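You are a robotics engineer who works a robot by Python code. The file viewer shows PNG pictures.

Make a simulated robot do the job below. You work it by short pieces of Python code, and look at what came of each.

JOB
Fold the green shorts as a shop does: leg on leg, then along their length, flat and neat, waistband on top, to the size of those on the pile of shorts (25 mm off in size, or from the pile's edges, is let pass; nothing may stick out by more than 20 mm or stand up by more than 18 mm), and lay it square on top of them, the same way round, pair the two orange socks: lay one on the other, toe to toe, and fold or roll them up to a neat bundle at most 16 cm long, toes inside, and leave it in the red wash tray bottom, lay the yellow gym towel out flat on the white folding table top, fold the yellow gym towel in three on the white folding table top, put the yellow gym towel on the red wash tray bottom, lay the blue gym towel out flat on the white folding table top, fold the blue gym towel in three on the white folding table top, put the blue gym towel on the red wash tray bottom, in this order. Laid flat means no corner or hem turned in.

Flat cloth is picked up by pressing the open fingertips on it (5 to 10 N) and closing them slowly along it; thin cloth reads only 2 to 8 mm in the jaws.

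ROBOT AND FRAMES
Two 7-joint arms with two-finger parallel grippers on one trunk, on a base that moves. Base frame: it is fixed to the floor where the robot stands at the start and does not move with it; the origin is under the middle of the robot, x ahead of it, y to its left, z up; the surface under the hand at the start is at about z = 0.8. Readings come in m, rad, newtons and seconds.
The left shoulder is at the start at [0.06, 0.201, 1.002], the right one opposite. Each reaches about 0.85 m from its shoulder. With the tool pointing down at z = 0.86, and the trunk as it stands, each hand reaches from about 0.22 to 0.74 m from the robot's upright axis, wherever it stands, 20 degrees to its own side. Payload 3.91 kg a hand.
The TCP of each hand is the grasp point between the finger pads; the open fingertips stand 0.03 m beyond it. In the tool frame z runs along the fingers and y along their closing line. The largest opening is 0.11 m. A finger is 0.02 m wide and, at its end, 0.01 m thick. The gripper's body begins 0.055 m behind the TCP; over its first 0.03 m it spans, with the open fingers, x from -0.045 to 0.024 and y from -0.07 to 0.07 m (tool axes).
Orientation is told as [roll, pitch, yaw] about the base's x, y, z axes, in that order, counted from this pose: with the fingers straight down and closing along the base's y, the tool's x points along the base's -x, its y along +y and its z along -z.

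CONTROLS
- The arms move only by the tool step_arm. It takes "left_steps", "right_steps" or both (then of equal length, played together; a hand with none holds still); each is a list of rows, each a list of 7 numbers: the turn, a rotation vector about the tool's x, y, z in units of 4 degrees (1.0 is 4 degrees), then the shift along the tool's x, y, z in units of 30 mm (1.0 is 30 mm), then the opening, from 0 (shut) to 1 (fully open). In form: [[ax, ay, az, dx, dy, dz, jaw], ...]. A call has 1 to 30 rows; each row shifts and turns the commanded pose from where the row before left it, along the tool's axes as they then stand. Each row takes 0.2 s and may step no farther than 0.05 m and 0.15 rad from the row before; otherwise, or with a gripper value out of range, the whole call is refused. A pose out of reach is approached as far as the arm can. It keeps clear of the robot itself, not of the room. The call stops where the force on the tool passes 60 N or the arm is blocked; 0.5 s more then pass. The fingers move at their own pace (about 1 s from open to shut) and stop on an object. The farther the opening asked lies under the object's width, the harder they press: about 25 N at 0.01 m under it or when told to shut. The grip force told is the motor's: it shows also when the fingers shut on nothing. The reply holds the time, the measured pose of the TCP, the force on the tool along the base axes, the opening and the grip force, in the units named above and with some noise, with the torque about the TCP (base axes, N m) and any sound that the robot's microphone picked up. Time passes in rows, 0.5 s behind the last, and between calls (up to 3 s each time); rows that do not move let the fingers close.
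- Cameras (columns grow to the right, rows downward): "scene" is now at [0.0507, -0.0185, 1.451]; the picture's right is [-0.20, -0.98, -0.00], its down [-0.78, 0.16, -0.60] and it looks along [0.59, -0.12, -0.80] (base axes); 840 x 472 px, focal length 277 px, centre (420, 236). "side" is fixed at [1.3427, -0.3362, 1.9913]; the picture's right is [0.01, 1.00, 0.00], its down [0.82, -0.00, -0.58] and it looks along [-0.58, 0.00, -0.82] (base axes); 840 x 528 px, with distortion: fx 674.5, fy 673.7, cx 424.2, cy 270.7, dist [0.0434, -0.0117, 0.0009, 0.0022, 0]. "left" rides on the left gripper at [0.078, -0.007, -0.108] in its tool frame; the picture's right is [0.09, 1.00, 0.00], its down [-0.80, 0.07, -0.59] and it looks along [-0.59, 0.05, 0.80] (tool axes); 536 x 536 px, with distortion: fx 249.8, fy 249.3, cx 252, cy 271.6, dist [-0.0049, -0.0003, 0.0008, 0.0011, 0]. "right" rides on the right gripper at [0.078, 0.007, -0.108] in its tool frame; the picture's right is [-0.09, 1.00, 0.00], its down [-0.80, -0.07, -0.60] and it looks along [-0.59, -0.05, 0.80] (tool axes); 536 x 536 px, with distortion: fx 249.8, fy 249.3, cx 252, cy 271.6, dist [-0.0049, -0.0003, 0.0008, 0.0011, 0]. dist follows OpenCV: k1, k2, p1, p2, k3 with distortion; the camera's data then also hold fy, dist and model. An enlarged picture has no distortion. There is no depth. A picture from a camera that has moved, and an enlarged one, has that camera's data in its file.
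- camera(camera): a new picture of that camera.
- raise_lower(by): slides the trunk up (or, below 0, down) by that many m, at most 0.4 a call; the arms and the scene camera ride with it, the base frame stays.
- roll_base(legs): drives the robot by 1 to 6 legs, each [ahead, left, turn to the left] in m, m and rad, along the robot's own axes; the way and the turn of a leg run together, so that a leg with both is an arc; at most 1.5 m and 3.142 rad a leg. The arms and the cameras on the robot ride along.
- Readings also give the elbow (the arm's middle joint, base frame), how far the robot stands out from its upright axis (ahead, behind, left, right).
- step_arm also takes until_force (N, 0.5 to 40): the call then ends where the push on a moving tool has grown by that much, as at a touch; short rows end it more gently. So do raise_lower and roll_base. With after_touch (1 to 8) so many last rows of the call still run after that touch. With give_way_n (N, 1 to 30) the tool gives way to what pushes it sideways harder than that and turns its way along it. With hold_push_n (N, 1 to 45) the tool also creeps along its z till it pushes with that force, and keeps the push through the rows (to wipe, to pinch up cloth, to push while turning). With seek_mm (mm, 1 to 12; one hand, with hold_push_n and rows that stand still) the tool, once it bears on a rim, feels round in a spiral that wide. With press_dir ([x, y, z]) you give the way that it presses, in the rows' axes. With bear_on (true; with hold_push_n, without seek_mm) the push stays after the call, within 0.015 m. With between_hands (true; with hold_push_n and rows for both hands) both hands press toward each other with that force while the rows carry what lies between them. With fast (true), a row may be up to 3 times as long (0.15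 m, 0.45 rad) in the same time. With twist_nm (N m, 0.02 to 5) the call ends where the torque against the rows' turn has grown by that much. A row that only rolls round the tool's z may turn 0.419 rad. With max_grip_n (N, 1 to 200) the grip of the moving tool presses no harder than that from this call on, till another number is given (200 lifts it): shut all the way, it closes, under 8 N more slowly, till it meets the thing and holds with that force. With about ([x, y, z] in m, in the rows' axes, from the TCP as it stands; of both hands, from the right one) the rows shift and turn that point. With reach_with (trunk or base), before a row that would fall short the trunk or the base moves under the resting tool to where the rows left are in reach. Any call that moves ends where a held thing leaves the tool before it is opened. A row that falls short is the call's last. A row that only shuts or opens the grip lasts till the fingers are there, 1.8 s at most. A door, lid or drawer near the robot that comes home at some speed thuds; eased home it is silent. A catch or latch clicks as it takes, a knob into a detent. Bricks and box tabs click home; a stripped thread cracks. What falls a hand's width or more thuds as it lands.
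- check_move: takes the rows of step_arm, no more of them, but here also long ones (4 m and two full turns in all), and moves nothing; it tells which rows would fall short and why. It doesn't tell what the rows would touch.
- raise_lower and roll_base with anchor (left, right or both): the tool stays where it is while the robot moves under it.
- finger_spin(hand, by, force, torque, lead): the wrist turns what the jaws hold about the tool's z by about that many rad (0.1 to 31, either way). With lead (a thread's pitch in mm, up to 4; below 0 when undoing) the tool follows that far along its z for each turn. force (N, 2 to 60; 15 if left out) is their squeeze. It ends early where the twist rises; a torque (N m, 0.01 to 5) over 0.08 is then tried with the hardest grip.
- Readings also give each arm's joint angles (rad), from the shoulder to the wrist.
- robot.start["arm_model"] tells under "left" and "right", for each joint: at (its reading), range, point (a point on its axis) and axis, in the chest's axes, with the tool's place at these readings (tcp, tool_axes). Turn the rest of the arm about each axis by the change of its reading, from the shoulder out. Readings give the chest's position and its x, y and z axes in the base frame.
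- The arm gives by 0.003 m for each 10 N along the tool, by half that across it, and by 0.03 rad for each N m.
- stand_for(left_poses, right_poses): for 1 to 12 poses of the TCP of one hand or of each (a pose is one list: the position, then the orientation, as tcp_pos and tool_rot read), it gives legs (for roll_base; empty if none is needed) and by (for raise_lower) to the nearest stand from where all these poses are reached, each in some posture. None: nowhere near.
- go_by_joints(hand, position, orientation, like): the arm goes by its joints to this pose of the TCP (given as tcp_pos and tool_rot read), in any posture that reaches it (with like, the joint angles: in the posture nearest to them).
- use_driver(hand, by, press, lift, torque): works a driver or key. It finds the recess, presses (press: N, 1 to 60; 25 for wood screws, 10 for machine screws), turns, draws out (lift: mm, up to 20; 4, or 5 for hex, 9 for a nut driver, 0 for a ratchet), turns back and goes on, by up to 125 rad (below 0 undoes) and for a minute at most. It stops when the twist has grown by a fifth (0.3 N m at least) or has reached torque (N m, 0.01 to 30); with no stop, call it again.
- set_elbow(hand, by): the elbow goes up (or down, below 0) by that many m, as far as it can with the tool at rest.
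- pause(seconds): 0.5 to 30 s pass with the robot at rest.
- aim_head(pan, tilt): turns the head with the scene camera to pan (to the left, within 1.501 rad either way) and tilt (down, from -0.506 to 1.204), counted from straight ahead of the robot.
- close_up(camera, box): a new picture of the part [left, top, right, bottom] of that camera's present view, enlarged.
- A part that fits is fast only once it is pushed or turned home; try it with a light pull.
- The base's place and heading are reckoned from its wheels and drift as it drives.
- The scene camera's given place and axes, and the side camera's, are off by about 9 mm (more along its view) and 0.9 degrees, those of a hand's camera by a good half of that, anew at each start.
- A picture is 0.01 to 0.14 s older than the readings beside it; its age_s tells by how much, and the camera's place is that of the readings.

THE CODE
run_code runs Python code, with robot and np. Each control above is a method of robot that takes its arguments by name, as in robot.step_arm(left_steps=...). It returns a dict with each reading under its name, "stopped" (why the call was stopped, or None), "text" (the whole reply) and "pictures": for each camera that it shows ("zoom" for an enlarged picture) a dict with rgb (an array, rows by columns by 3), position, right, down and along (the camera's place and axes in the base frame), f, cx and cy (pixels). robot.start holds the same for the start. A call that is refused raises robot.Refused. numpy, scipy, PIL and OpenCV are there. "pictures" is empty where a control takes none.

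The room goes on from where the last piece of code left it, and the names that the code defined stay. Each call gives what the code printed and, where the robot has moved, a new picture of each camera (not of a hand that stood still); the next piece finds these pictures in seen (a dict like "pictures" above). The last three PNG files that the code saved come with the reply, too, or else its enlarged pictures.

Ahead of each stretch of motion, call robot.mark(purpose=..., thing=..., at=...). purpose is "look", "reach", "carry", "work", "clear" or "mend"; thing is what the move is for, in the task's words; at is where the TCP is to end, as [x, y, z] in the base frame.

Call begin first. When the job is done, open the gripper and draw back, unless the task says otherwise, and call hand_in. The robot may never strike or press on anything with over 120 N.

Request:
begin()

```text
The code runs in /workdir/runs/start0.
clock: 0.0
left_tcp_pos: [0.4401, 0.0651, 1.0658]
left_tool_rot: [0.0, 0.0, 0.0]
left_wrist_force: [0.0, 0.0, 0.0]
left_torque: [0.0, 0.0, 0.0]
left_gripper_width: 0.1102
left_gripper_force: 0.0
left_joint angles: [-0.572, 0.438, -0.075, 1.473, -0.278, 1.41, 0.571]
left_elbow: [0.181, 0.233, 1.317]
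right_tcp_pos: [0.385, -0.2244, 1.1432]
right_tool_rot: [0.002, 0.0, -0.002]
right_wrist_force: [0.0, 0.0, 0.0]
right_torque: [0.0, 0.0, 0.0]
right_gripper_width: 0.1102
right_gripper_force: 0.0
right_joint angles: [-0.026, 0.082, 0.288, 1.518, -0.358, 1.651, 0.307]
right_elbow: [0.088, -0.316, 1.319]
trunk travel left (down, up): [-0.446, 0.144]
robot x, y, heading: [0.0014, -0.0006, -0.001]
stands out: [0.49, 0.29, 0.3, 0.39]
chest position: [0.0004, -0.0013, 1.0065]
chest axes: [[1.0, 0.0001, -0.0004], [-0.0001, 1.0, 0.0014], [0.0004, -0.0014, 1.0]]
head pan, tilt: [-0.201, 0.925]
at 0 s; pictures: scene, right, left, side
```

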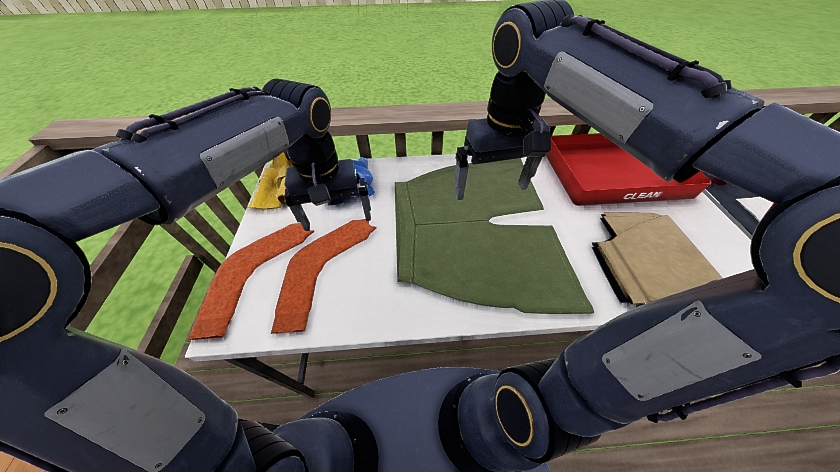

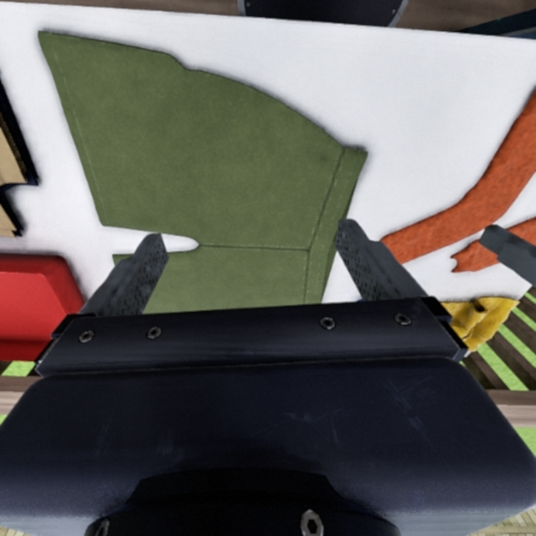

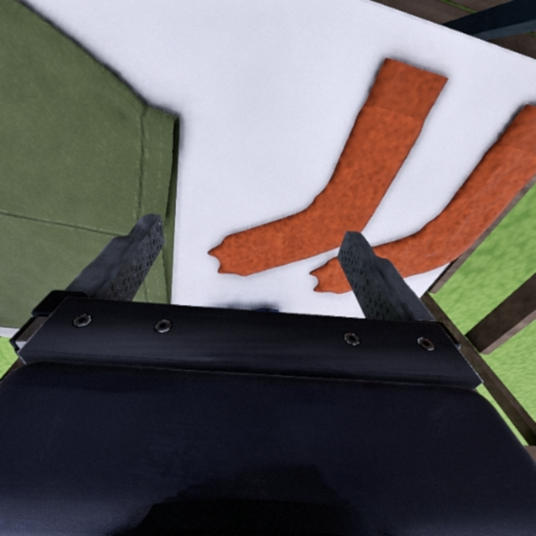

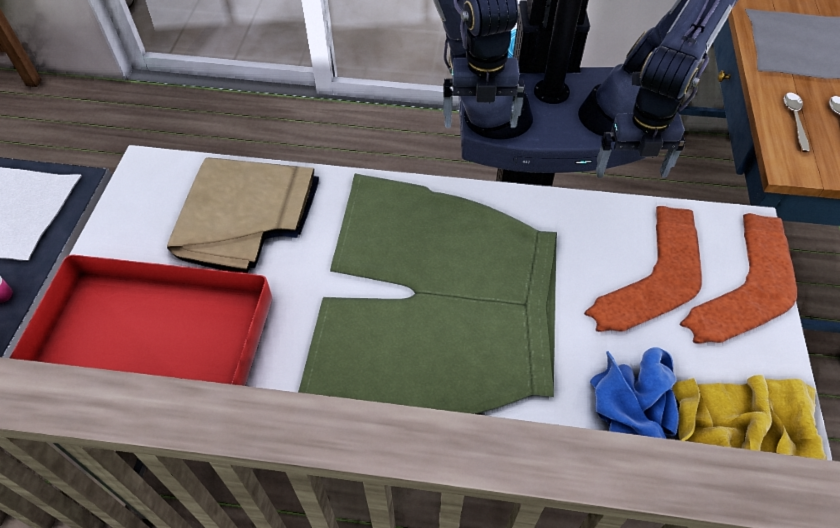

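```python
import numpy as np, cv2, json
from PIL import Image
print(robot.start.keys())
print(robot.start['text'] if 'text' in robot.start else '')
for k,v in robot.start['pictures'].items():
    print(k, {kk:(vv if kk!='rgb' else vv.shape) for kk,vv in v.items()})
print(robot.start['arm_model'])
print([m for m in dir(robot) if not m.startswith('_')])
r=robot.close_up(camera='side', box=[140,130,360,290])
print({kk:(vv if kk!='rgb' else vv.shape) for kk,vv in r['pictures']['zoom'].items()})
r=robot.close_up(camera='scene', box=[570,190,750,320])
r=robot.close_up(camera='side', box=[560,190,840,470])
```

```text
dict_keys(['stopped', 'text', 'clock', 'left_tcp_pos', 'left_tool_rot', 'left_wrist_force', 'left_torque', 'left_gripper_width', 'left_gripper_force', 'left_joint angles', 'left_elbow', 'right_tcp_pos', 'right_tool_rot', 'right_wrist_force', 'right_torque', 'right_gripper_width', 'right_gripper_force', 'right_joint angles', 'right_elbow', 'trunk travel left (down, up)', 'robot x, y, heading', 'stands out', 'chest position', 'chest axes', 'head pan, tilt', 'pictures', 'arm_model'])
clock: 0.0
left_tcp_pos: [0.4401, 0.0651, 1.0658]
left_tool_rot: [0.0, 0.0, 0.0]
left_wrist_force: [0.0, 0.0, 0.0]
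left_torque: [0.0, 0.0, 0.0]
left_gripper_width: 0.1102
left_gripper_force: 0.0
left_joint angles: [-0.572, 0.438, -0.075, 1.473, -0.278, 1.41, 0.571]
left_elbow: [0.181, 0.233, 1.317]
right_tcp_pos: [0.385, -0.2244, 1.1432]
right_tool_rot: [0.002, 0.0, -0.002]
right_wrist_force: [0.0, 0.0, 0.0]
right_torque: [0.0, 0.0, 0.0]
right_gripper_width: 0.1102
right_gripper_force: 0.0
right_joint angles: [-0.026, 0.082, 0.288, 1.518, -0.358, 1.651, 0.307]
right_elbow: [0.088, -0.316, 1.319]
trunk travel left (down, up): [-0.446, 0.144]
robot x, y, heading: [0.0014, -0.0006, -0.001]
stands out: [0.49, 0.29, 0.3, 0.39]
chest position: [0.0004, -0.0013, 1.0065]
chest axes: [[1.0, 0.0001, -0.0004], [-0.0001, 1.0, 0.0014], [0.0004, -0.0014, 1.0]]
head pan, tilt: [-0.201, 0.925]
scene {'position': array([ 0.0507, -0.0185,  1.451 ]), 'right': array([-0.1999, -0.9798, -0.0013]), 'down': array([-0.7826,  0.1605, -0.6014]), 'along': array([ 0.5895, -0.1192, -0.7989]), 'f': 276.9, 'cx': 420.0, 'cy': 236.0, 'age_s': 0.023, 'rgb': (472, 840, 3)}
right {'position': array([ 0.3059, -0.2179,  1.2511]), 'right': array([9.040e-02, 9.959e-01, 6.000e-04]), 'down': array([ 0.7999, -0.073 ,  0.5957]), 'along': array([ 0.5933, -0.0534, -0.8032]), 'f': 249.8, 'cx': 252.0, 'cy': 271.6, 'fy': 249.3, 'dist': array([-0.0049, -0.0003,  0.0008,  0.0011,  0.    ]), 'model': 'radial', 'age_s': 0.041, 'rgb': (536, 536, 3)}
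left {'position': array([0.3631, 0.0573, 1.174 ]), 'right': array([-8.730e-02,  9.962e-01, -1.000e-04]), 'down': array([0.8004, 0.0702, 0.5954]), 'along': array([ 0.5932,  0.0519, -0.8034]), 'f': 249.8, 'cx': 252.0, 'cy': 271.6, 'fy': 249.3, 'dist': array([-0.0049, -0.0003,  0.0008,  0.0011,  0.    ]), 'model': 'radial', 'age_s': 0.035, 'rgb': (536, 536, 3)}
side {'position': array([ 1.3427, -0.3362,  1.9913]), 'right': array([0.005, 1.   , 0.   ]), 'down': array([ 0.8151, -0.0041, -0.5793]), 'along': array([-0.5793,  0.0029, -0.8151]), 'f': 674.5, 'cx': 424.2, 'cy': 270.7, 'fy': 673.7, 'dist': array([ 0.0434, -0.0117,  0.0009,  0.0022,  0.    ]), 'model': 'radial', 'age_s': 0.042, 'rgb': (528, 840, 3)}
{'left': {'at': [-0.57229, 0.43825, -0.07435, 1.47323, -0.27716, 1.4097, 0.5716], 'range': [[-2.25147, 2.25147], [-1.46608, 2.05949], [-2.56563, 2.56563], [0.03491, 2.6529], [-2.86234, 2.86234], [-2.00713, 2.00713], [-3.00197, 3.00197]], 'point': [[0.0597, 0.1474, -0.1554], [0.0596, 0.2028, -0.0043], [0.0958, 0.2126, 0.09], [0.1801, 0.2352, 0.3099], [0.263, 0.1819, 0.2941], [0.4392, 0.0686, 0.2604], [0.4392, 0.0684, 0.1904]], 'axis': [[-0.0004, 0.3442, 0.9389], [0.5417, 0.7893, -0.2892], [-0.3564, -0.0959, -0.9294], [0.4836, 0.8321, -0.2713], [-0.8304, 0.5343, 0.1584], [0.5409, 0.8411, -0.0013], [-0.001, 0.0022, 1.0]], 'slides': [False, False, False, False, False, False, False], 'tcp': [0.4394, 0.0681, 0.0554], 'tool_axes': [[-1.0, -0.0001, -0.001], [-0.0001, 1.0, -0.0022], [0.001, -0.0022, -1.0]]}, 'right': {'at': [-0.02653, 0.08238, 0.28833, 1.51774, -0.35709, 1.65161, 0.30683], 'range': [[-2.25147, 2.25147], [-1.46608, 2.05949], [-2.56563, 2.56563], [0.03491, 2.6529], [-2.86234, 2.86234], [-2.00713, 2.00713], [-3.00197, 3.00197]], 'point': [[0.0597, -0.145, -0.155], [0.0596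, -0.2, -0.0037], [0.0679, -0.2343, 0.0914], [0.0873, -0.3143, 0.3132], [0.1822, -0.2844, 0.3213], [0.3839, -0.2209, 0.3386], [0.384, -0.221, 0.2686]], 'axis': [[0.0004, 0.3416, -0.9399], [-0.0267, 0.9395, 0.3414], [0.0818, -0.3384, 0.9375], [-0.3089, 0.8857, 0.3466], [0.9506, 0.2995, 0.0816], [-0.3004, 0.9538, -0.0019], [0.0014, -0.0016, -1.0]], 'slides': [False, False, False, False, False, False, False], 'tcp': [0.3841, -0.2212, 0.1336], 'tool_axes': [[-1.0, 0.0018, -0.0014], [0.0018, 1.0, -0.0016], [0.0014, -0.0016, -1.0]]}}
['Refused', 'start']
{'position': array([ 1.3427, -0.3362,  1.9913]), 'right': array([0.005, 1.   , 0.   ]), 'down': array([ 0.8151, -0.0041, -0.5793]), 'along': array([-0.5793,  0.0029, -0.8151]), 'f': 2216.1, 'cx': 990.0, 'cy': 462.1, 'age_s': 0.042, 'rgb': (526, 840, 3)}
at 0 s; pictures: 002_zoom.png, 003_zoom.png, 004_zoom.png
```

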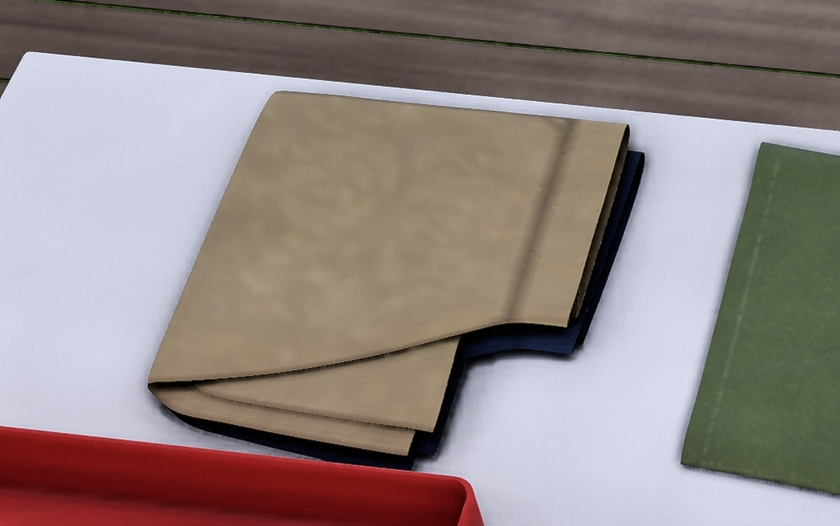

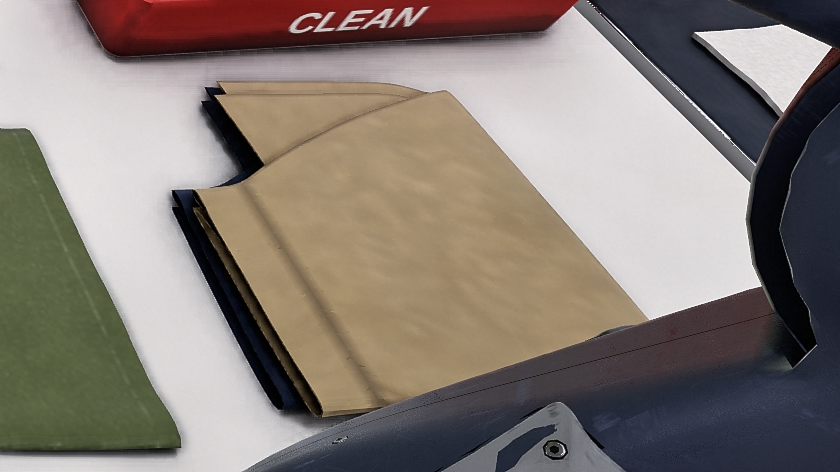

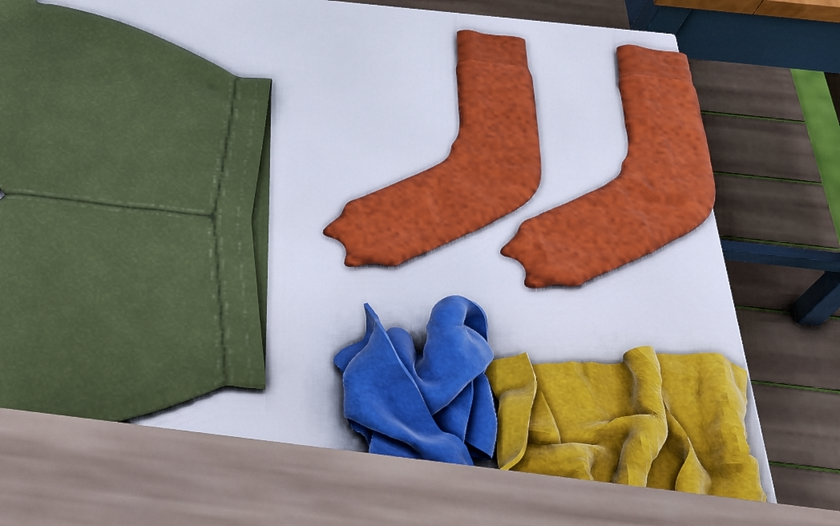

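```python
from scipy.spatial.transform import Rotation as Rot
def camK(c):
    return np.array([[c['f'],0,c['cx']],[0,c.get('fy',c['f']),c['cy']],[0,0,1.]]), np.array(c.get('dist',np.zeros(5)),float)
def camR(c):
    R=np.array([c['right'],c['down'],c['along']],float)
    u,s,vt=np.linalg.svd(R); return u@vt
def ray(c,px):
    K,D=camK(c)
    p=cv2.undistortPoints(np.array(px,float).reshape(-1,1,2),K,D).reshape(-1,2)
    d=np.c_[p,np.ones(len(p))]@camR(c)
    return d/np.linalg.norm(d,axis=1,keepdims=True)
def hit(c,px,z):
    d=ray(c,px); o=np.array(c['position'])
    t=(z-o[2])/d[:,2]
    return (o+d*t[:,None]).squeeze()
def proj(c,P):
    K,D=camK(c); P=np.array(P,float).reshape(-1,3)
    q=(P-np.array(c['position']))@camR(c).T
    x=q[:,0]/q[:,2]; y=q[:,1]/q[:,2]; r2=x*x+y*y
    k1,k2,p1,p2,k3=D
    f=1+k1*r2+k2*r2**2+k3*r2**3
    xd=x*f+2*p1*x*y+p2*(r2+2*x*x); yd=y*f+p1*(r2+2*y*y)+2*p2*x*y
    out=np.c_[K[0,0]*xd+K[0,2],K[1,1]*yd+K[1,2]]
    out[(q[:,2]<=0.01)|(r2>6)]=-1e4
    return out
def tri(obs):
    A=np.zeros((3,3));b=np.zeros(3); L=[]
    for c,px in obs:
        d=ray(c,px)[0];o=np.array(c['position']);M=np.eye(3)-np.outer(d,d);A+=M;b+=M@o;L.append((M,o))
    p=np.linalg.solve(A,b)
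    return p,[round(float(np.linalg.norm(M@(p-o))),4) for M,o in L]
def ortho(c,z,xr,yr,s=1000,grid=0.05,name=None,pts=None):
    # up = +x, left = +y
    H=int(round((xr[1]-xr[0])*s));W=int(round((yr[1]-yr[0])*s))
    X=xr[1]-(np.arange(H)+.5)/s;Y=yr[1]-(np.arange(W)+.5)/s
    XX,YY=np.meshgrid(X,Y,indexing='ij')
    uv=proj(c,np.c_[XX.ravel(),YY.ravel(),np.full(XX.size,z)]).reshape(H,W,2).astype(np.float32)
    im=cv2.remap(np.ascontiguousarray(c['rgb']),uv[...,0],uv[...,1],cv2.INTER_CUBIC)
    raw=im.copy()
    if grid:
        ov=im.copy()
        for x in np.arange(np.ceil(xr[0]/grid)*grid,xr[1],grid):
            r=int((xr[1]-x)*s);cv2.line(ov,(0,r),(W,r),(0,255,255),1)
        for y in np.arange(np.ceil(yr[0]/grid)*grid,yr[1],grid):
            q=int((yr[1]-y)*s);cv2.line(ov,(q,0),(q,H),(0,255,255),1)
        im=cv2.addWeighted(im,.7,ov,.3,0)
        for x in np.arange(np.ceil(xr[0]/grid)*grid,xr[1],grid):
            r=int((xr[1]-x)*s);cv2.putText(im,'%.2f'%x,(0,r),0,.38,(255,0,255),1)
        for y in np.arange(np.ceil(yr[0]/grid)*grid,yr[1],grid):
            q=int((yr[1]-y)*s);cv2.putText(im,'%.2f'%y,(q-14,10),0,.38,(255,0,255),1)
    if pts is not None:
        for p in pts: cv2.circle(im,(int((yr[1]-p[1])*s),int((xr[1]-p[0])*s)),3,(255,0,255),-1)
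    if name: Image.fromarray(im).save(name)
    return raw
np.set_printoptions(precision=4,suppress=True,linewidth=160)
P0=robot.start['pictures']
for nm,sc,sd,rt in [('near hem outer',(594,312),(356,174),(39,31)),('crotch',(489,220),(415,293),(199,244)),('waist near',(397,281),(557,232),(367,152)),('hem inner near',(552,226),(331,270),(102,224))]:
    print(nm,tri([(P0['scene'],sc),(P0['side'],sd)]),tri([(P0['scene'],sc),(P0['right'],rt)]),tri([(P0['side'],sd),(P0['right'],rt)]))
ortho(P0['scene'],0.8,(0.1,0.95),(-1.05,0.5),s=900,name='o1.png')
ortho(P0['side'],0.8,(0.1,0.95),(-1.05,0.5),s=900,name='o2.png')
ortho(P0['right'],0.8,(0.1,0.95),(-1.05,0.5),s=900,name='o3.png')
```

```text
near hem outer (array([ 0.2165, -0.4895,  0.8028]), [0.0061, 0.0061]) (array([ 0.2192, -0.4902,  0.7975]), [0.0032, 0.0032]) (array([ 0.2183, -0.4916,  0.8068]), [0.0032, 0.0032])
crotch (array([ 0.5527, -0.3457,  0.7937]), [0.0066, 0.0066]) (array([ 0.5947, -0.368 ,  0.7374]), [0.0025, 0.0025]) (array([ 0.5561, -0.351 ,  0.8029]), [0.0007, 0.0007])
waist near (array([ 0.3949, -0.0303,  0.8051]), [0.0034, 0.0034]) (array([ 0.4138, -0.0264,  0.7744]), [0.0018, 0.0018]) (array([ 0.4054, -0.0396,  0.8173]), [0.0027, 0.0027])
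hem inner near (array([ 0.4925, -0.5285,  0.7923]), [0.0075, 0.0075]) (array([ 0.506 , -0.542 ,  0.7745]), [0.007, 0.007]) (array([ 0.4946, -0.5329,  0.801 ]), [0.0011, 0.0011])
at 0 s; pictures: o1.png, o2.png, o3.png
```

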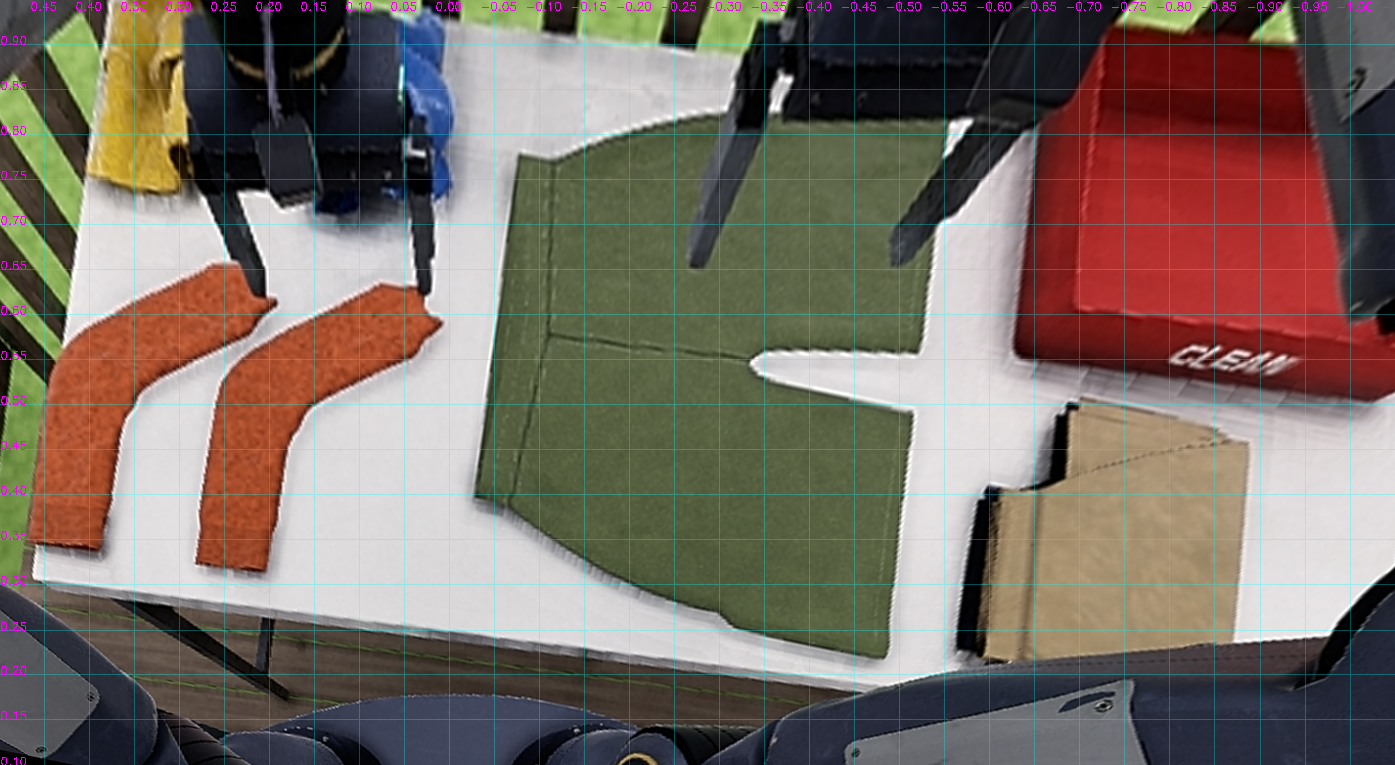

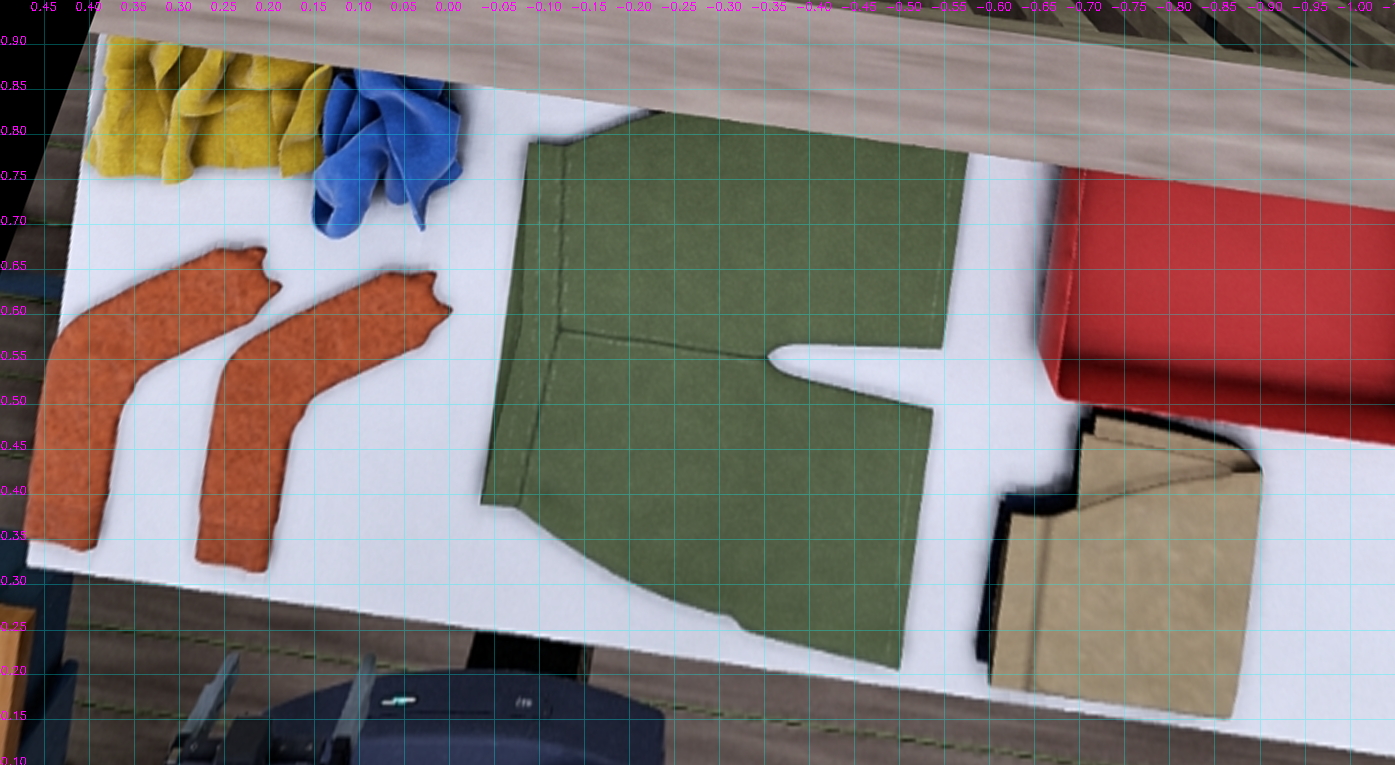

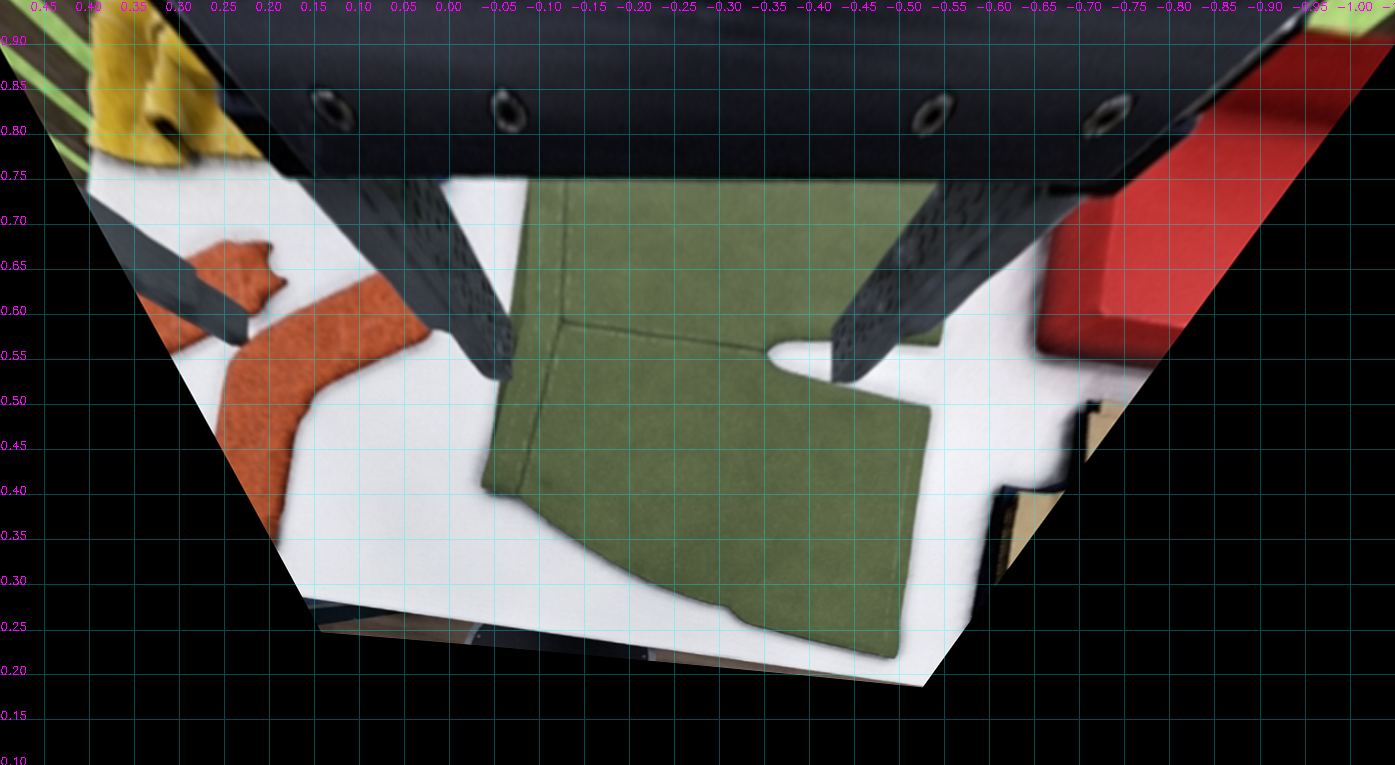

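```python
Z={}
Z['chest']=robot.close_up(camera='side', box=[430,20,710,200])['pictures']['zoom']
Z['right']=robot.close_up(camera='side', box=[0,100,320,420])['pictures']['zoom']
Z['far']=robot.close_up(camera='scene', box=[360,90,720,260])['pictures']['zoom']
```

```text
at 0 s; pictures: 005_zoom.png, 006_zoom.png, 007_zoom.png
```

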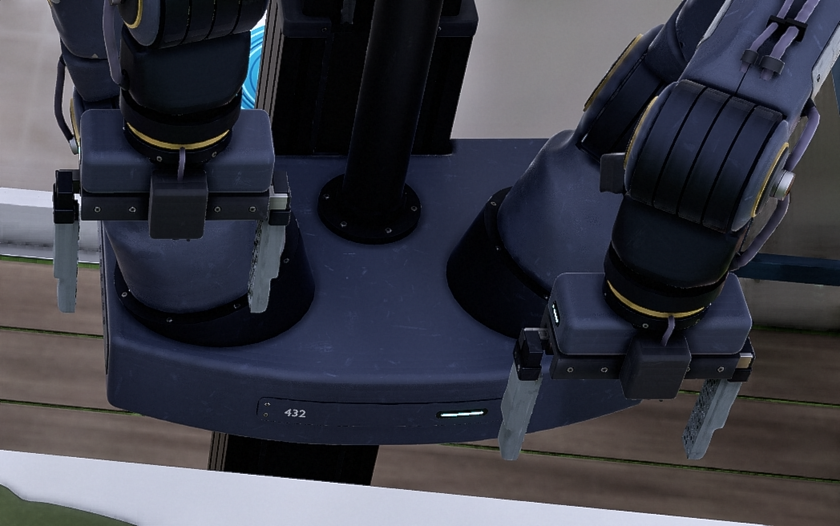

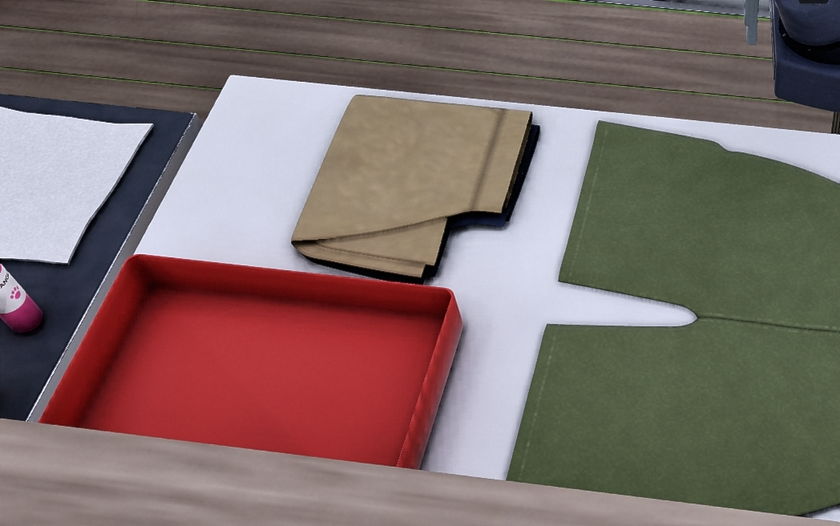

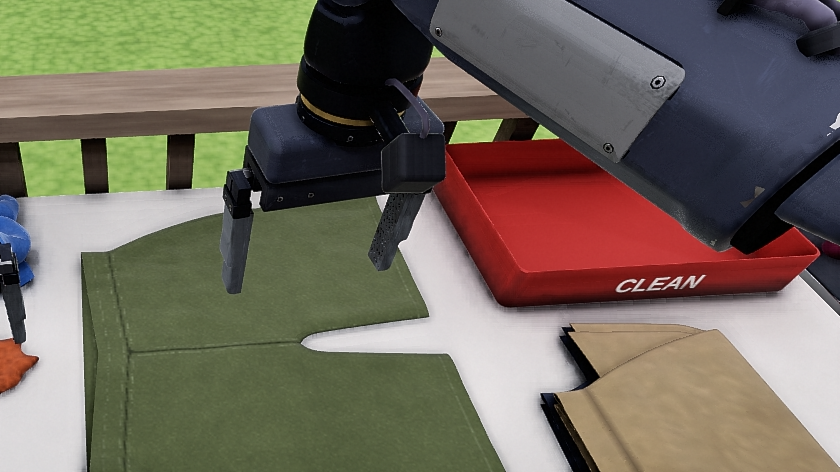

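```python
R0=np.diag([-1.,1,-1])
def rpy2R(rpy): return Rot.from_euler('xyz',rpy).as_matrix()@R0
def R2rpy(R): return Rot.from_matrix(R@R0.T).as_euler('xyz')
S0=robot.start
def tips(st,h,w=None):
    p=np.array(st[h+'_tcp_pos']);R=rpy2R(st[h+'_tool_rot']);w=st[h+'_gripper_width'] if w is None else w
    out=[]
    for s in(-1,1):
        out.append([p+R@np.array([x,s*(w/2+t),0.03]) for x,t in((-.01,0),(.01,0),(.01,.01),(-.01,.01))])
    return np.array(out)
def ticks(im,step=50):
    im=im.copy()
    for x in range(0,im.shape[1],step):
        cv2.line(im,(x,0),(x,6),(255,0,255),1)
        if x%100==0: cv2.putText(im,str(x),(x+2,16),0,.35,(255,0,255),1)
    for y in range(0,im.shape[0],step):
        cv2.line(im,(0,y),(6,y),(255,0,255),1)
        if y%100==0: cv2.putText(im,str(y),(8,y+4),0,.35,(255,0,255),1)
    return im
def overlay(c,polys,col=(255,255,0)):
    im=np.ascontiguousarray(c['rgb']).copy()
    for P in polys:
        uv=proj(c,P); cv2.polylines(im,[np.round(uv*16).astype(np.int32)],True,col,1,cv2.LINE_AA,4)
    return im
def zoom(cam,box): return robot.close_up(camera=cam,box=[int(b) for b in box])['pictures']['zoom']
allt=list(tips(S0,'left'))+list(tips(S0,'right'))
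Z['lf']=zoom('left',[110,150,410,330]);Z['rf']=zoom('right',[110,150,410,330])
Z['scl']=zoom('scene',[270,170,410,250]);Z['scr']=zoom('scene',[430,140,570,220])
Z['sdl']=zoom('side',[570,110,710,198]);Z['sdr']=zoom('side',[420,70,560,158])
for k in ['lf','rf','scl','scr','sdl','sdr']: print(k,Z[k]['rgb'].shape,Z[k]['f'],Z[k]['cx'],Z[k]['cy'])
Image.fromarray(np.vstack([ticks(overlay(Z[k],allt)) for k in('lf','rf')])).save('a.png')
Image.fromarray(np.vstack([ticks(overlay(Z[k],allt)) for k in('scl','scr')])).save('b.png')
Image.fromarray(np.vstack([ticks(overlay(Z[k],allt)) for k in('sdl','sdr')])).save('c.png')
```

```text
lf (536, 536, 3) 444.7 254.2 324.8
rf (536, 536, 3) 444.7 254.2 324.8
scl (472, 840, 3) 1633.9 892.0 389.4
scr (472, 840, 3) 1633.9 -52.0 566.4
sdl (526, 840, 3) 4030.2 -858.1 957.1
sdr (526, 840, 3) 4037.9 28.0 1199.1
at 0 s; pictures: a.png, b.png, c.png
```

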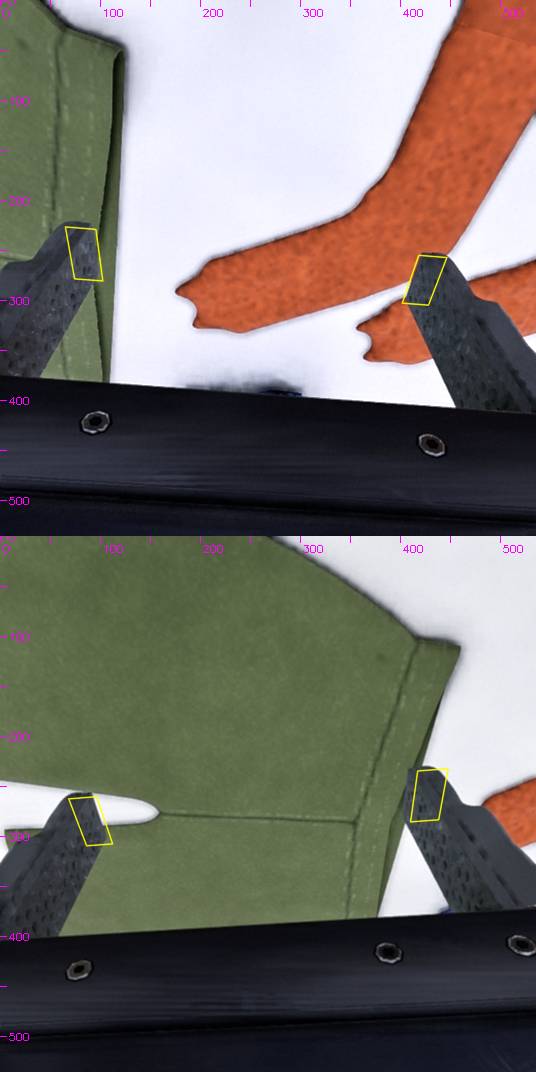

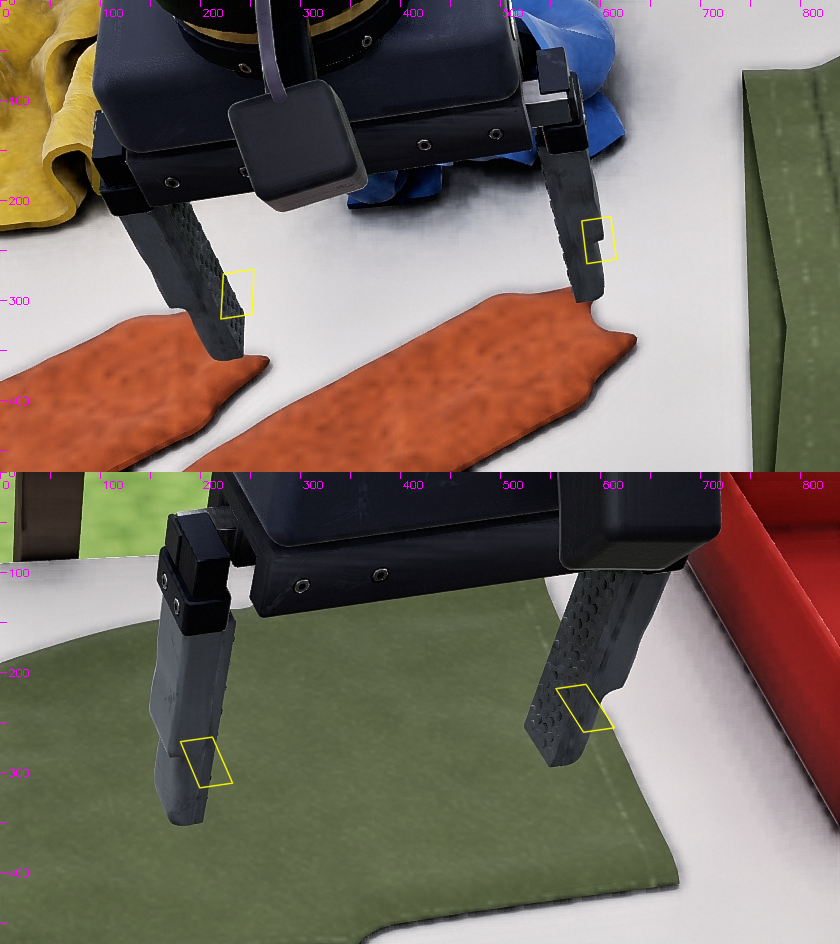

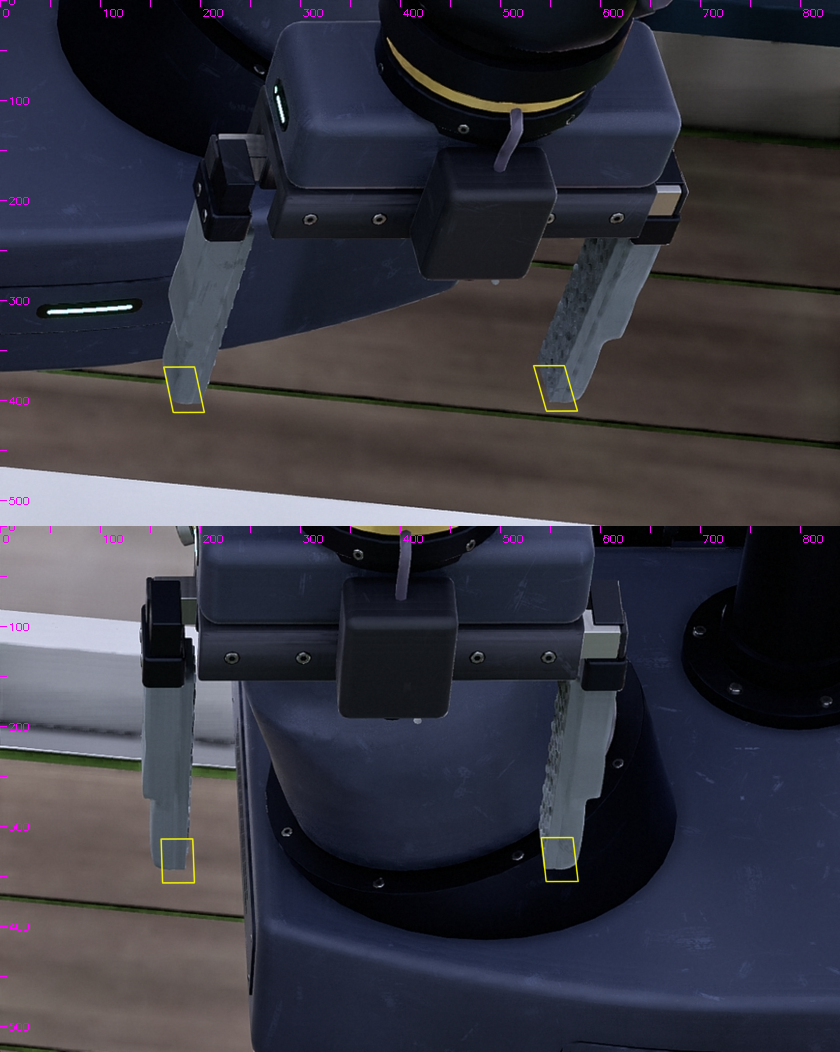

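```python
from scipy.optimize import least_squares
def patch(c,p,half,s=2000):
    return ortho(c,p[2],(p[0]-half,p[0]+half),(p[1]-half,p[1]+half),s=s,grid=0)
def chroma(im):
    im=im.astype(np.float32)+8
    return (np.log(np.maximum(im[...,0],im[...,1])/im[...,2])).astype(np.float32)
def zoom_at(cam,c,p,half):
    uv=proj(c,[p+np.array([a,b,0])*half for a in(-1,1) for b in(-1,1)])
    H,W=c['rgb'].shape[:2]
    lo=np.clip(uv.min(0),0,[W-20,H-20]);hi=np.clip(uv.max(0),lo+15,[W,H])
    return zoom(cam,[lo[0],lo[1],hi[0],hi[1]])
F={'hemNo':((0.21,-0.5),'scene side right'),'hemNi':((0.495,-0.535),'scene side right'),'crotch':((0.553,-0.355),'scene side right'),
 'waistN':((0.39,-0.04),'scene side right left'),'waistF':((0.79,-0.09),'scene side'),'cuffA1':((0.315,0.2),'scene side left'),'cuffA2':((0.328,0.28),'scene side left'),
 'toeA':((0.603,0.005),'scene side left'),'cuffB1':((0.34,0.392),'scene side left'),'notch':((0.255,-0.32),'scene side right'),'ankleA':((0.5,0.16),'scene side left right'),'hemFi':((0.562,-0.545),'scene side')}
OBS=[];mont=[]
for nm,(xy,cams) in F.items():
    p=np.array([*xy,0.803]); zs={k:zoom_at(k,P0[k],p,0.05) for k in cams.split()}
    ref=chroma(patch(zs['side'],p,0.022)); row=[]
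    for k,z in zs.items():
        big=patch(z,p,0.05); m=cv2.matchTemplate(chroma(big),ref,cv2.TM_CCOEFF_NORMED)
        _,sc,_,loc=cv2.minMaxLoc(m); off=(np.array(loc)-56)/2000
        q=p+np.array([-off[1],-off[0],0]); row.append(patch(z,q,0.022))
        OBS.append((nm,k,z,proj(z,q)[0])); print(nm,k,round(sc,2),q[:2])
    mont.append(np.vstack(row+[row[0]*0]*(4-len(row))))
Image.fromarray(np.hstack(mont)).save('a.png')
```

```text
hemNo scene 0.9 [ 0.214  -0.4855]
hemNo side 1.0 [ 0.21 -0.5 ]
hemNo right 0.91 [ 0.2185 -0.4965]
hemNi scene 0.98 [ 0.4835 -0.513 ]
hemNi side 1.0 [ 0.495 -0.535]
hemNi right 0.98 [ 0.4935 -0.5315]
crotch scene 0.96 [ 0.5385 -0.3355]
crotch side 1.0 [ 0.553 -0.355]
crotch right 0.97 [ 0.5525 -0.354 ]
waistN scene 0.94 [ 0.388 -0.034]
waistN side 1.0 [ 0.39 -0.04]
waistN right 0.96 [ 0.4025 -0.0405]
waistN left 0.95 [ 0.3965 -0.038 ]
waistF scene 0.97 [ 0.769 -0.078]
waistF side 1.0 [ 0.79 -0.09]
cuffA1 scene 0.98 [0.31  0.199]
cuffA1 side 1.0 [0.315 0.2  ]
cuffA1 left 0.98 [0.3215 0.202 ]
cuffA2 scene 0.98 [0.3195 0.2775]
cuffA2 side 1.0 [0.328 0.28 ]
cuffA2 left 0.99 [0.3315 0.283 ]
toeA scene 0.98 [0.581 0.014]
toeA side 1.0 [0.603 0.005]
toeA left 0.99 [0.5975 0.0085]
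cuffB1 scene 0.96 [0.3335 0.385 ]
cuffB1 side 1.0 [0.34  0.392]
cuffB1 left 0.95 [0.348 0.395]
notch scene 0.99 [ 0.2525 -0.306 ]
notch side 1.0 [ 0.255 -0.32 ]
notch right 0.99 [ 0.2615 -0.317 ]
ankleA scene 0.99 [0.4805 0.1625]
ankleA side 1.0 [0.5  0.16]
ankleA left 0.99 [0.497  0.1625]
ankleA right 0.99 [0.503  0.1525]
hemFi scene 0.98 [ 0.5485 -0.52  ]
hemFi side 1.0 [ 0.562 -0.545]
at 0 s; pictures: a.png
```

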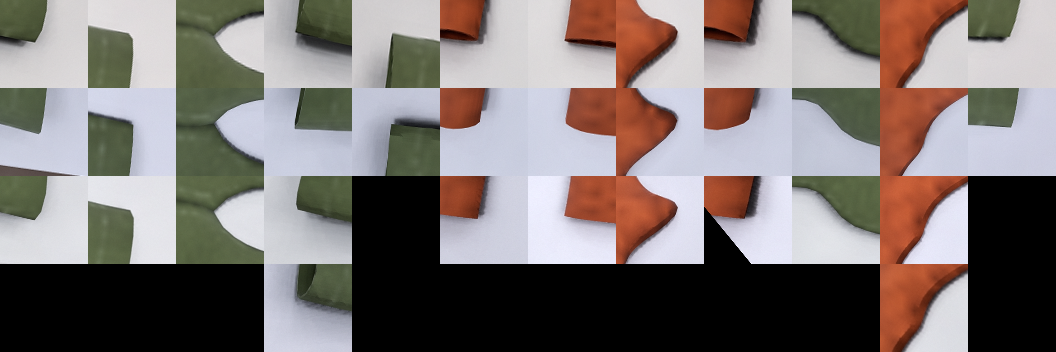

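```python
CAL={k:np.zeros(6) for k in('scene','side','left','right')}
def fix(c,k,par=None):
    par=CAL[k] if par is None else par
    R=camR(c); d=dict(c)
    R2=Rot.from_rotvec(par[:3]).as_matrix()@R
    d['right'],d['down'],d['along']=R2
    d['position']=np.array(c['position'])+par[3:6]@R
    return d
def tippt(st,h,s,xs):
    p=np.array(st[h+'_tcp_pos']);R=rpy2R(st[h+'_tool_rot']);w=st[h+'_gripper_width']
    return p+R@np.array([xs*0.009,s*(w/2+0.005),0.0295])
KN=[('scene',Z['scl'],tippt(S0,'left',1,1),(226,359)),('scene',Z['scl'],tippt(S0,'left',-1,1),(589,301)),
('scene',Z['scr'],tippt(S0,'right',1,1),(186,353)),('scene',Z['scr'],tippt(S0,'right',-1,1),(563,294)),
('side',Z['sdl'],tippt(S0,'left',-1,-1),(183,403)),('side',Z['sdl'],tippt(S0,'left',1,-1),(563,402)),
('side',Z['sdr'],tippt(S0,'right',-1,-1),(169,343)),('side',Z['sdr'],tippt(S0,'right',1,-1),(560,343)),
('left',Z['lf'],tippt(S0,'left',-1,1),(76,222)),('left',Z['lf'],tippt(S0,'left',1,1),(433,253)),
('right',Z['rf'],tippt(S0,'right',-1,1),(82,257)),('right',Z['rf'],tippt(S0,'right',1,1),(425,230))]
names=list(F);cams=list(CAL)
def perp(c,px,P):
    d=ray(c,px)[0];v=P-c['position'];return v-d*(d@v)
def res(x):
    par={k:x[6*i:6*i+6] for i,k in enumerate(cams)};z=x[24];pts=x[25:].reshape(-1,3);r=[]
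    for k in cams:
        sa,sp=(0.011,0.006) if k in('scene','side') else (0.006,0.003)
        r+=list(par[k][:3]/sa)+list(par[k][3:]/(sp*np.array([1,1,1.6])))
    for nm,k,c,px in OBS: r+=list(perp(fix(c,k,par[k]),px,pts[names.index(nm)])/0.0015)
    for k,c,P,px in KN: r+=list(perp(fix(c,k,par[k]),px,P)/0.001)
    r+=list((pts[:,2]-z)/0.002)
    return np.array(r)
x0=np.r_[np.zeros(24),0.803,np.array([[*F[n][0],0.803] for n in names]).ravel()]
sol=least_squares(res,x0);x=sol.x
for i,k in enumerate(cams): CAL[k]=x[6*i:6*i+6].copy();print(k,np.degrees(CAL[k][:3]),CAL[k][3:])
print('z',x[24],np.sqrt(np.linalg.inv(sol.jac.T@sol.jac)[24,24]),'rms',np.sqrt(np.mean(sol.fun**2)))
for n,p in zip(names,x[25:].reshape(-1,3)):print(n,p)
ZT=x[24]-0.004
sc=fix(P0['scene'],'scene');sd=fix(P0['side'],'side')
# table edge
print('table near edge',hit(sd,[(129,145),(776,207)],ZT),hit(sc,[(187,356),(590,324)],ZT))
print('table far edge',hit(fix(Z['far'],'scene'),[(30,198),(220,187)],ZT))
zc=fix(Z['chest'],'side')
for xx in(0.15,0.16,0.17,0.18):
    for px in[(365,378),(365,445)]:
        d=ray(zc,px)[0];print(xx,px,zc['position']+d*(xx-zc['position'][0])/d[0])
for zz in (0.80,0.82,0.84): print('chest front scene',hit(sc,[(455,367),(500,372)],zz))
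```

```text
scene [-0.6328 -0.0471 -0.5568] [ 0.0054 -0.0068 -0.009 ]
side [ 0.3585 -0.0633 -0.0309] [ 0.0012 -0.007   0.007 ]
left [0.1349 0.2504 0.4982] [0.0009 0.0019 0.0011]
right [-0.1969 -0.3059  0.2675] [ 0.0006  0.0031 -0.0032]
z 0.8045167421513126 0.001536200925825561 rms 0.46395856165322247
hemNo [ 0.219  -0.4961  0.8058]
hemNi [ 0.4965 -0.5313  0.8031]
crotch [ 0.5547 -0.3517  0.8033]
waistN [ 0.3996 -0.0397  0.8074]
waistF [ 0.7924 -0.0891  0.8062]
cuffA1 [0.3237 0.1979 0.8056]
cuffA2 [0.3343 0.2782 0.8047]
toeA [0.6033 0.0068 0.8024]
cuffB1 [0.3492 0.3876 0.8061]
notch [ 0.2609 -0.3168  0.8039]
ankleA [0.5012 0.1605 0.8022]
hemFi [ 0.5636 -0.5406  0.8033]
table near edge [[ 0.1167 -1.0531  0.8005]
 [ 0.3258  0.4715  0.8005]] [[ 0.325   0.4636  0.8005]
 [ 0.1995 -0.4708  0.8005]]
table far edge [[ 0.9548 -0.0264  0.8005]
 [ 0.9155 -0.3403  0.8005]]
0.15 (365, 378) [ 0.15   -0.0213  0.8126]
0.15 (365, 445) [ 0.15  -0.009  0.732]
0.16 (365, 378) [ 0.16   -0.024   0.8225]
0.16 (365, 445) [ 0.16   -0.0118  0.7426]
0.17 (365, 378) [ 0.17   -0.0266  0.8325]
0.17 (365, 445) [ 0.17   -0.0145  0.7533]
0.18 (365, 378) [ 0.18   -0.0293  0.8424]
0.18 (365, 445) [ 0.18   -0.0173  0.7639]
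chest front scene [[ 0.1754 -0.1253  0.8   ]
 [ 0.1451 -0.2185  0.8   ]]
chest front scene [[ 0.1716 -0.1222  0.82  ]
 [ 0.1422 -0.2127  0.82  ]]
chest front scene [[ 0.1678 -0.1191  0.84  ]
 [ 0.1393 -0.2068  0.84  ]]
at 0 s; pictures: none, as the robot has not moved
```

```python
TH=np.radians(-7.81)
RT=Rot.from_euler('z',TH).as_matrix()   # table -> base
def T2B(p): return np.array(p,float)@RT.T
def B2T(p): return np.array(p,float)@RT
def camT(c):
    d=dict(c)
    for k in('position','right','down','along'): d[k]=B2T(c[k])
    return d
def C(c,k): return camT(fix(c,k))
Z['pileS']=zoom('side',[150,140,340,285]);Z['pileC']=zoom('scene',[580,195,740,315])
Image.fromarray(np.vstack([ticks(Z['pileS']['rgb']),ticks(Z['pileC']['rgb'])])).save('a.png')
ortho(C(P0['side'],'side'),0.804,(0.2,1.0),(-1.08,0.55),s=900,name='o2.png')
for n,p in zip(names,x[25:].reshape(-1,3)):print(n,B2T(p))
zf=C(Z['far'],'scene');print('far hem',hit(zf,[(376,197)],0.804))
```

```text
hemNo [ 0.2844 -0.4618  0.8058]
hemNi [ 0.5641 -0.4589  0.8031]
crotch [ 0.5974 -0.2731  0.8033]
waistN [0.4013 0.015  0.8074]
waistF [0.7971 0.0194 0.8062]
cuffA1 [0.2938 0.2401 0.8056]
cuffA2 [0.2934 0.3211 0.8047]
toeA [0.5967 0.0887 0.8024]
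cuffB1 [0.2933 0.4314 0.8061]
notch [ 0.3015 -0.2784  0.8039]
ankleA [0.4748 0.2271 0.8022]
hemFi [ 0.6319 -0.459   0.8033]
far hem [ 0.9011 -0.4614  0.804 ]
at 0 s; pictures: a.png, o2.png
```

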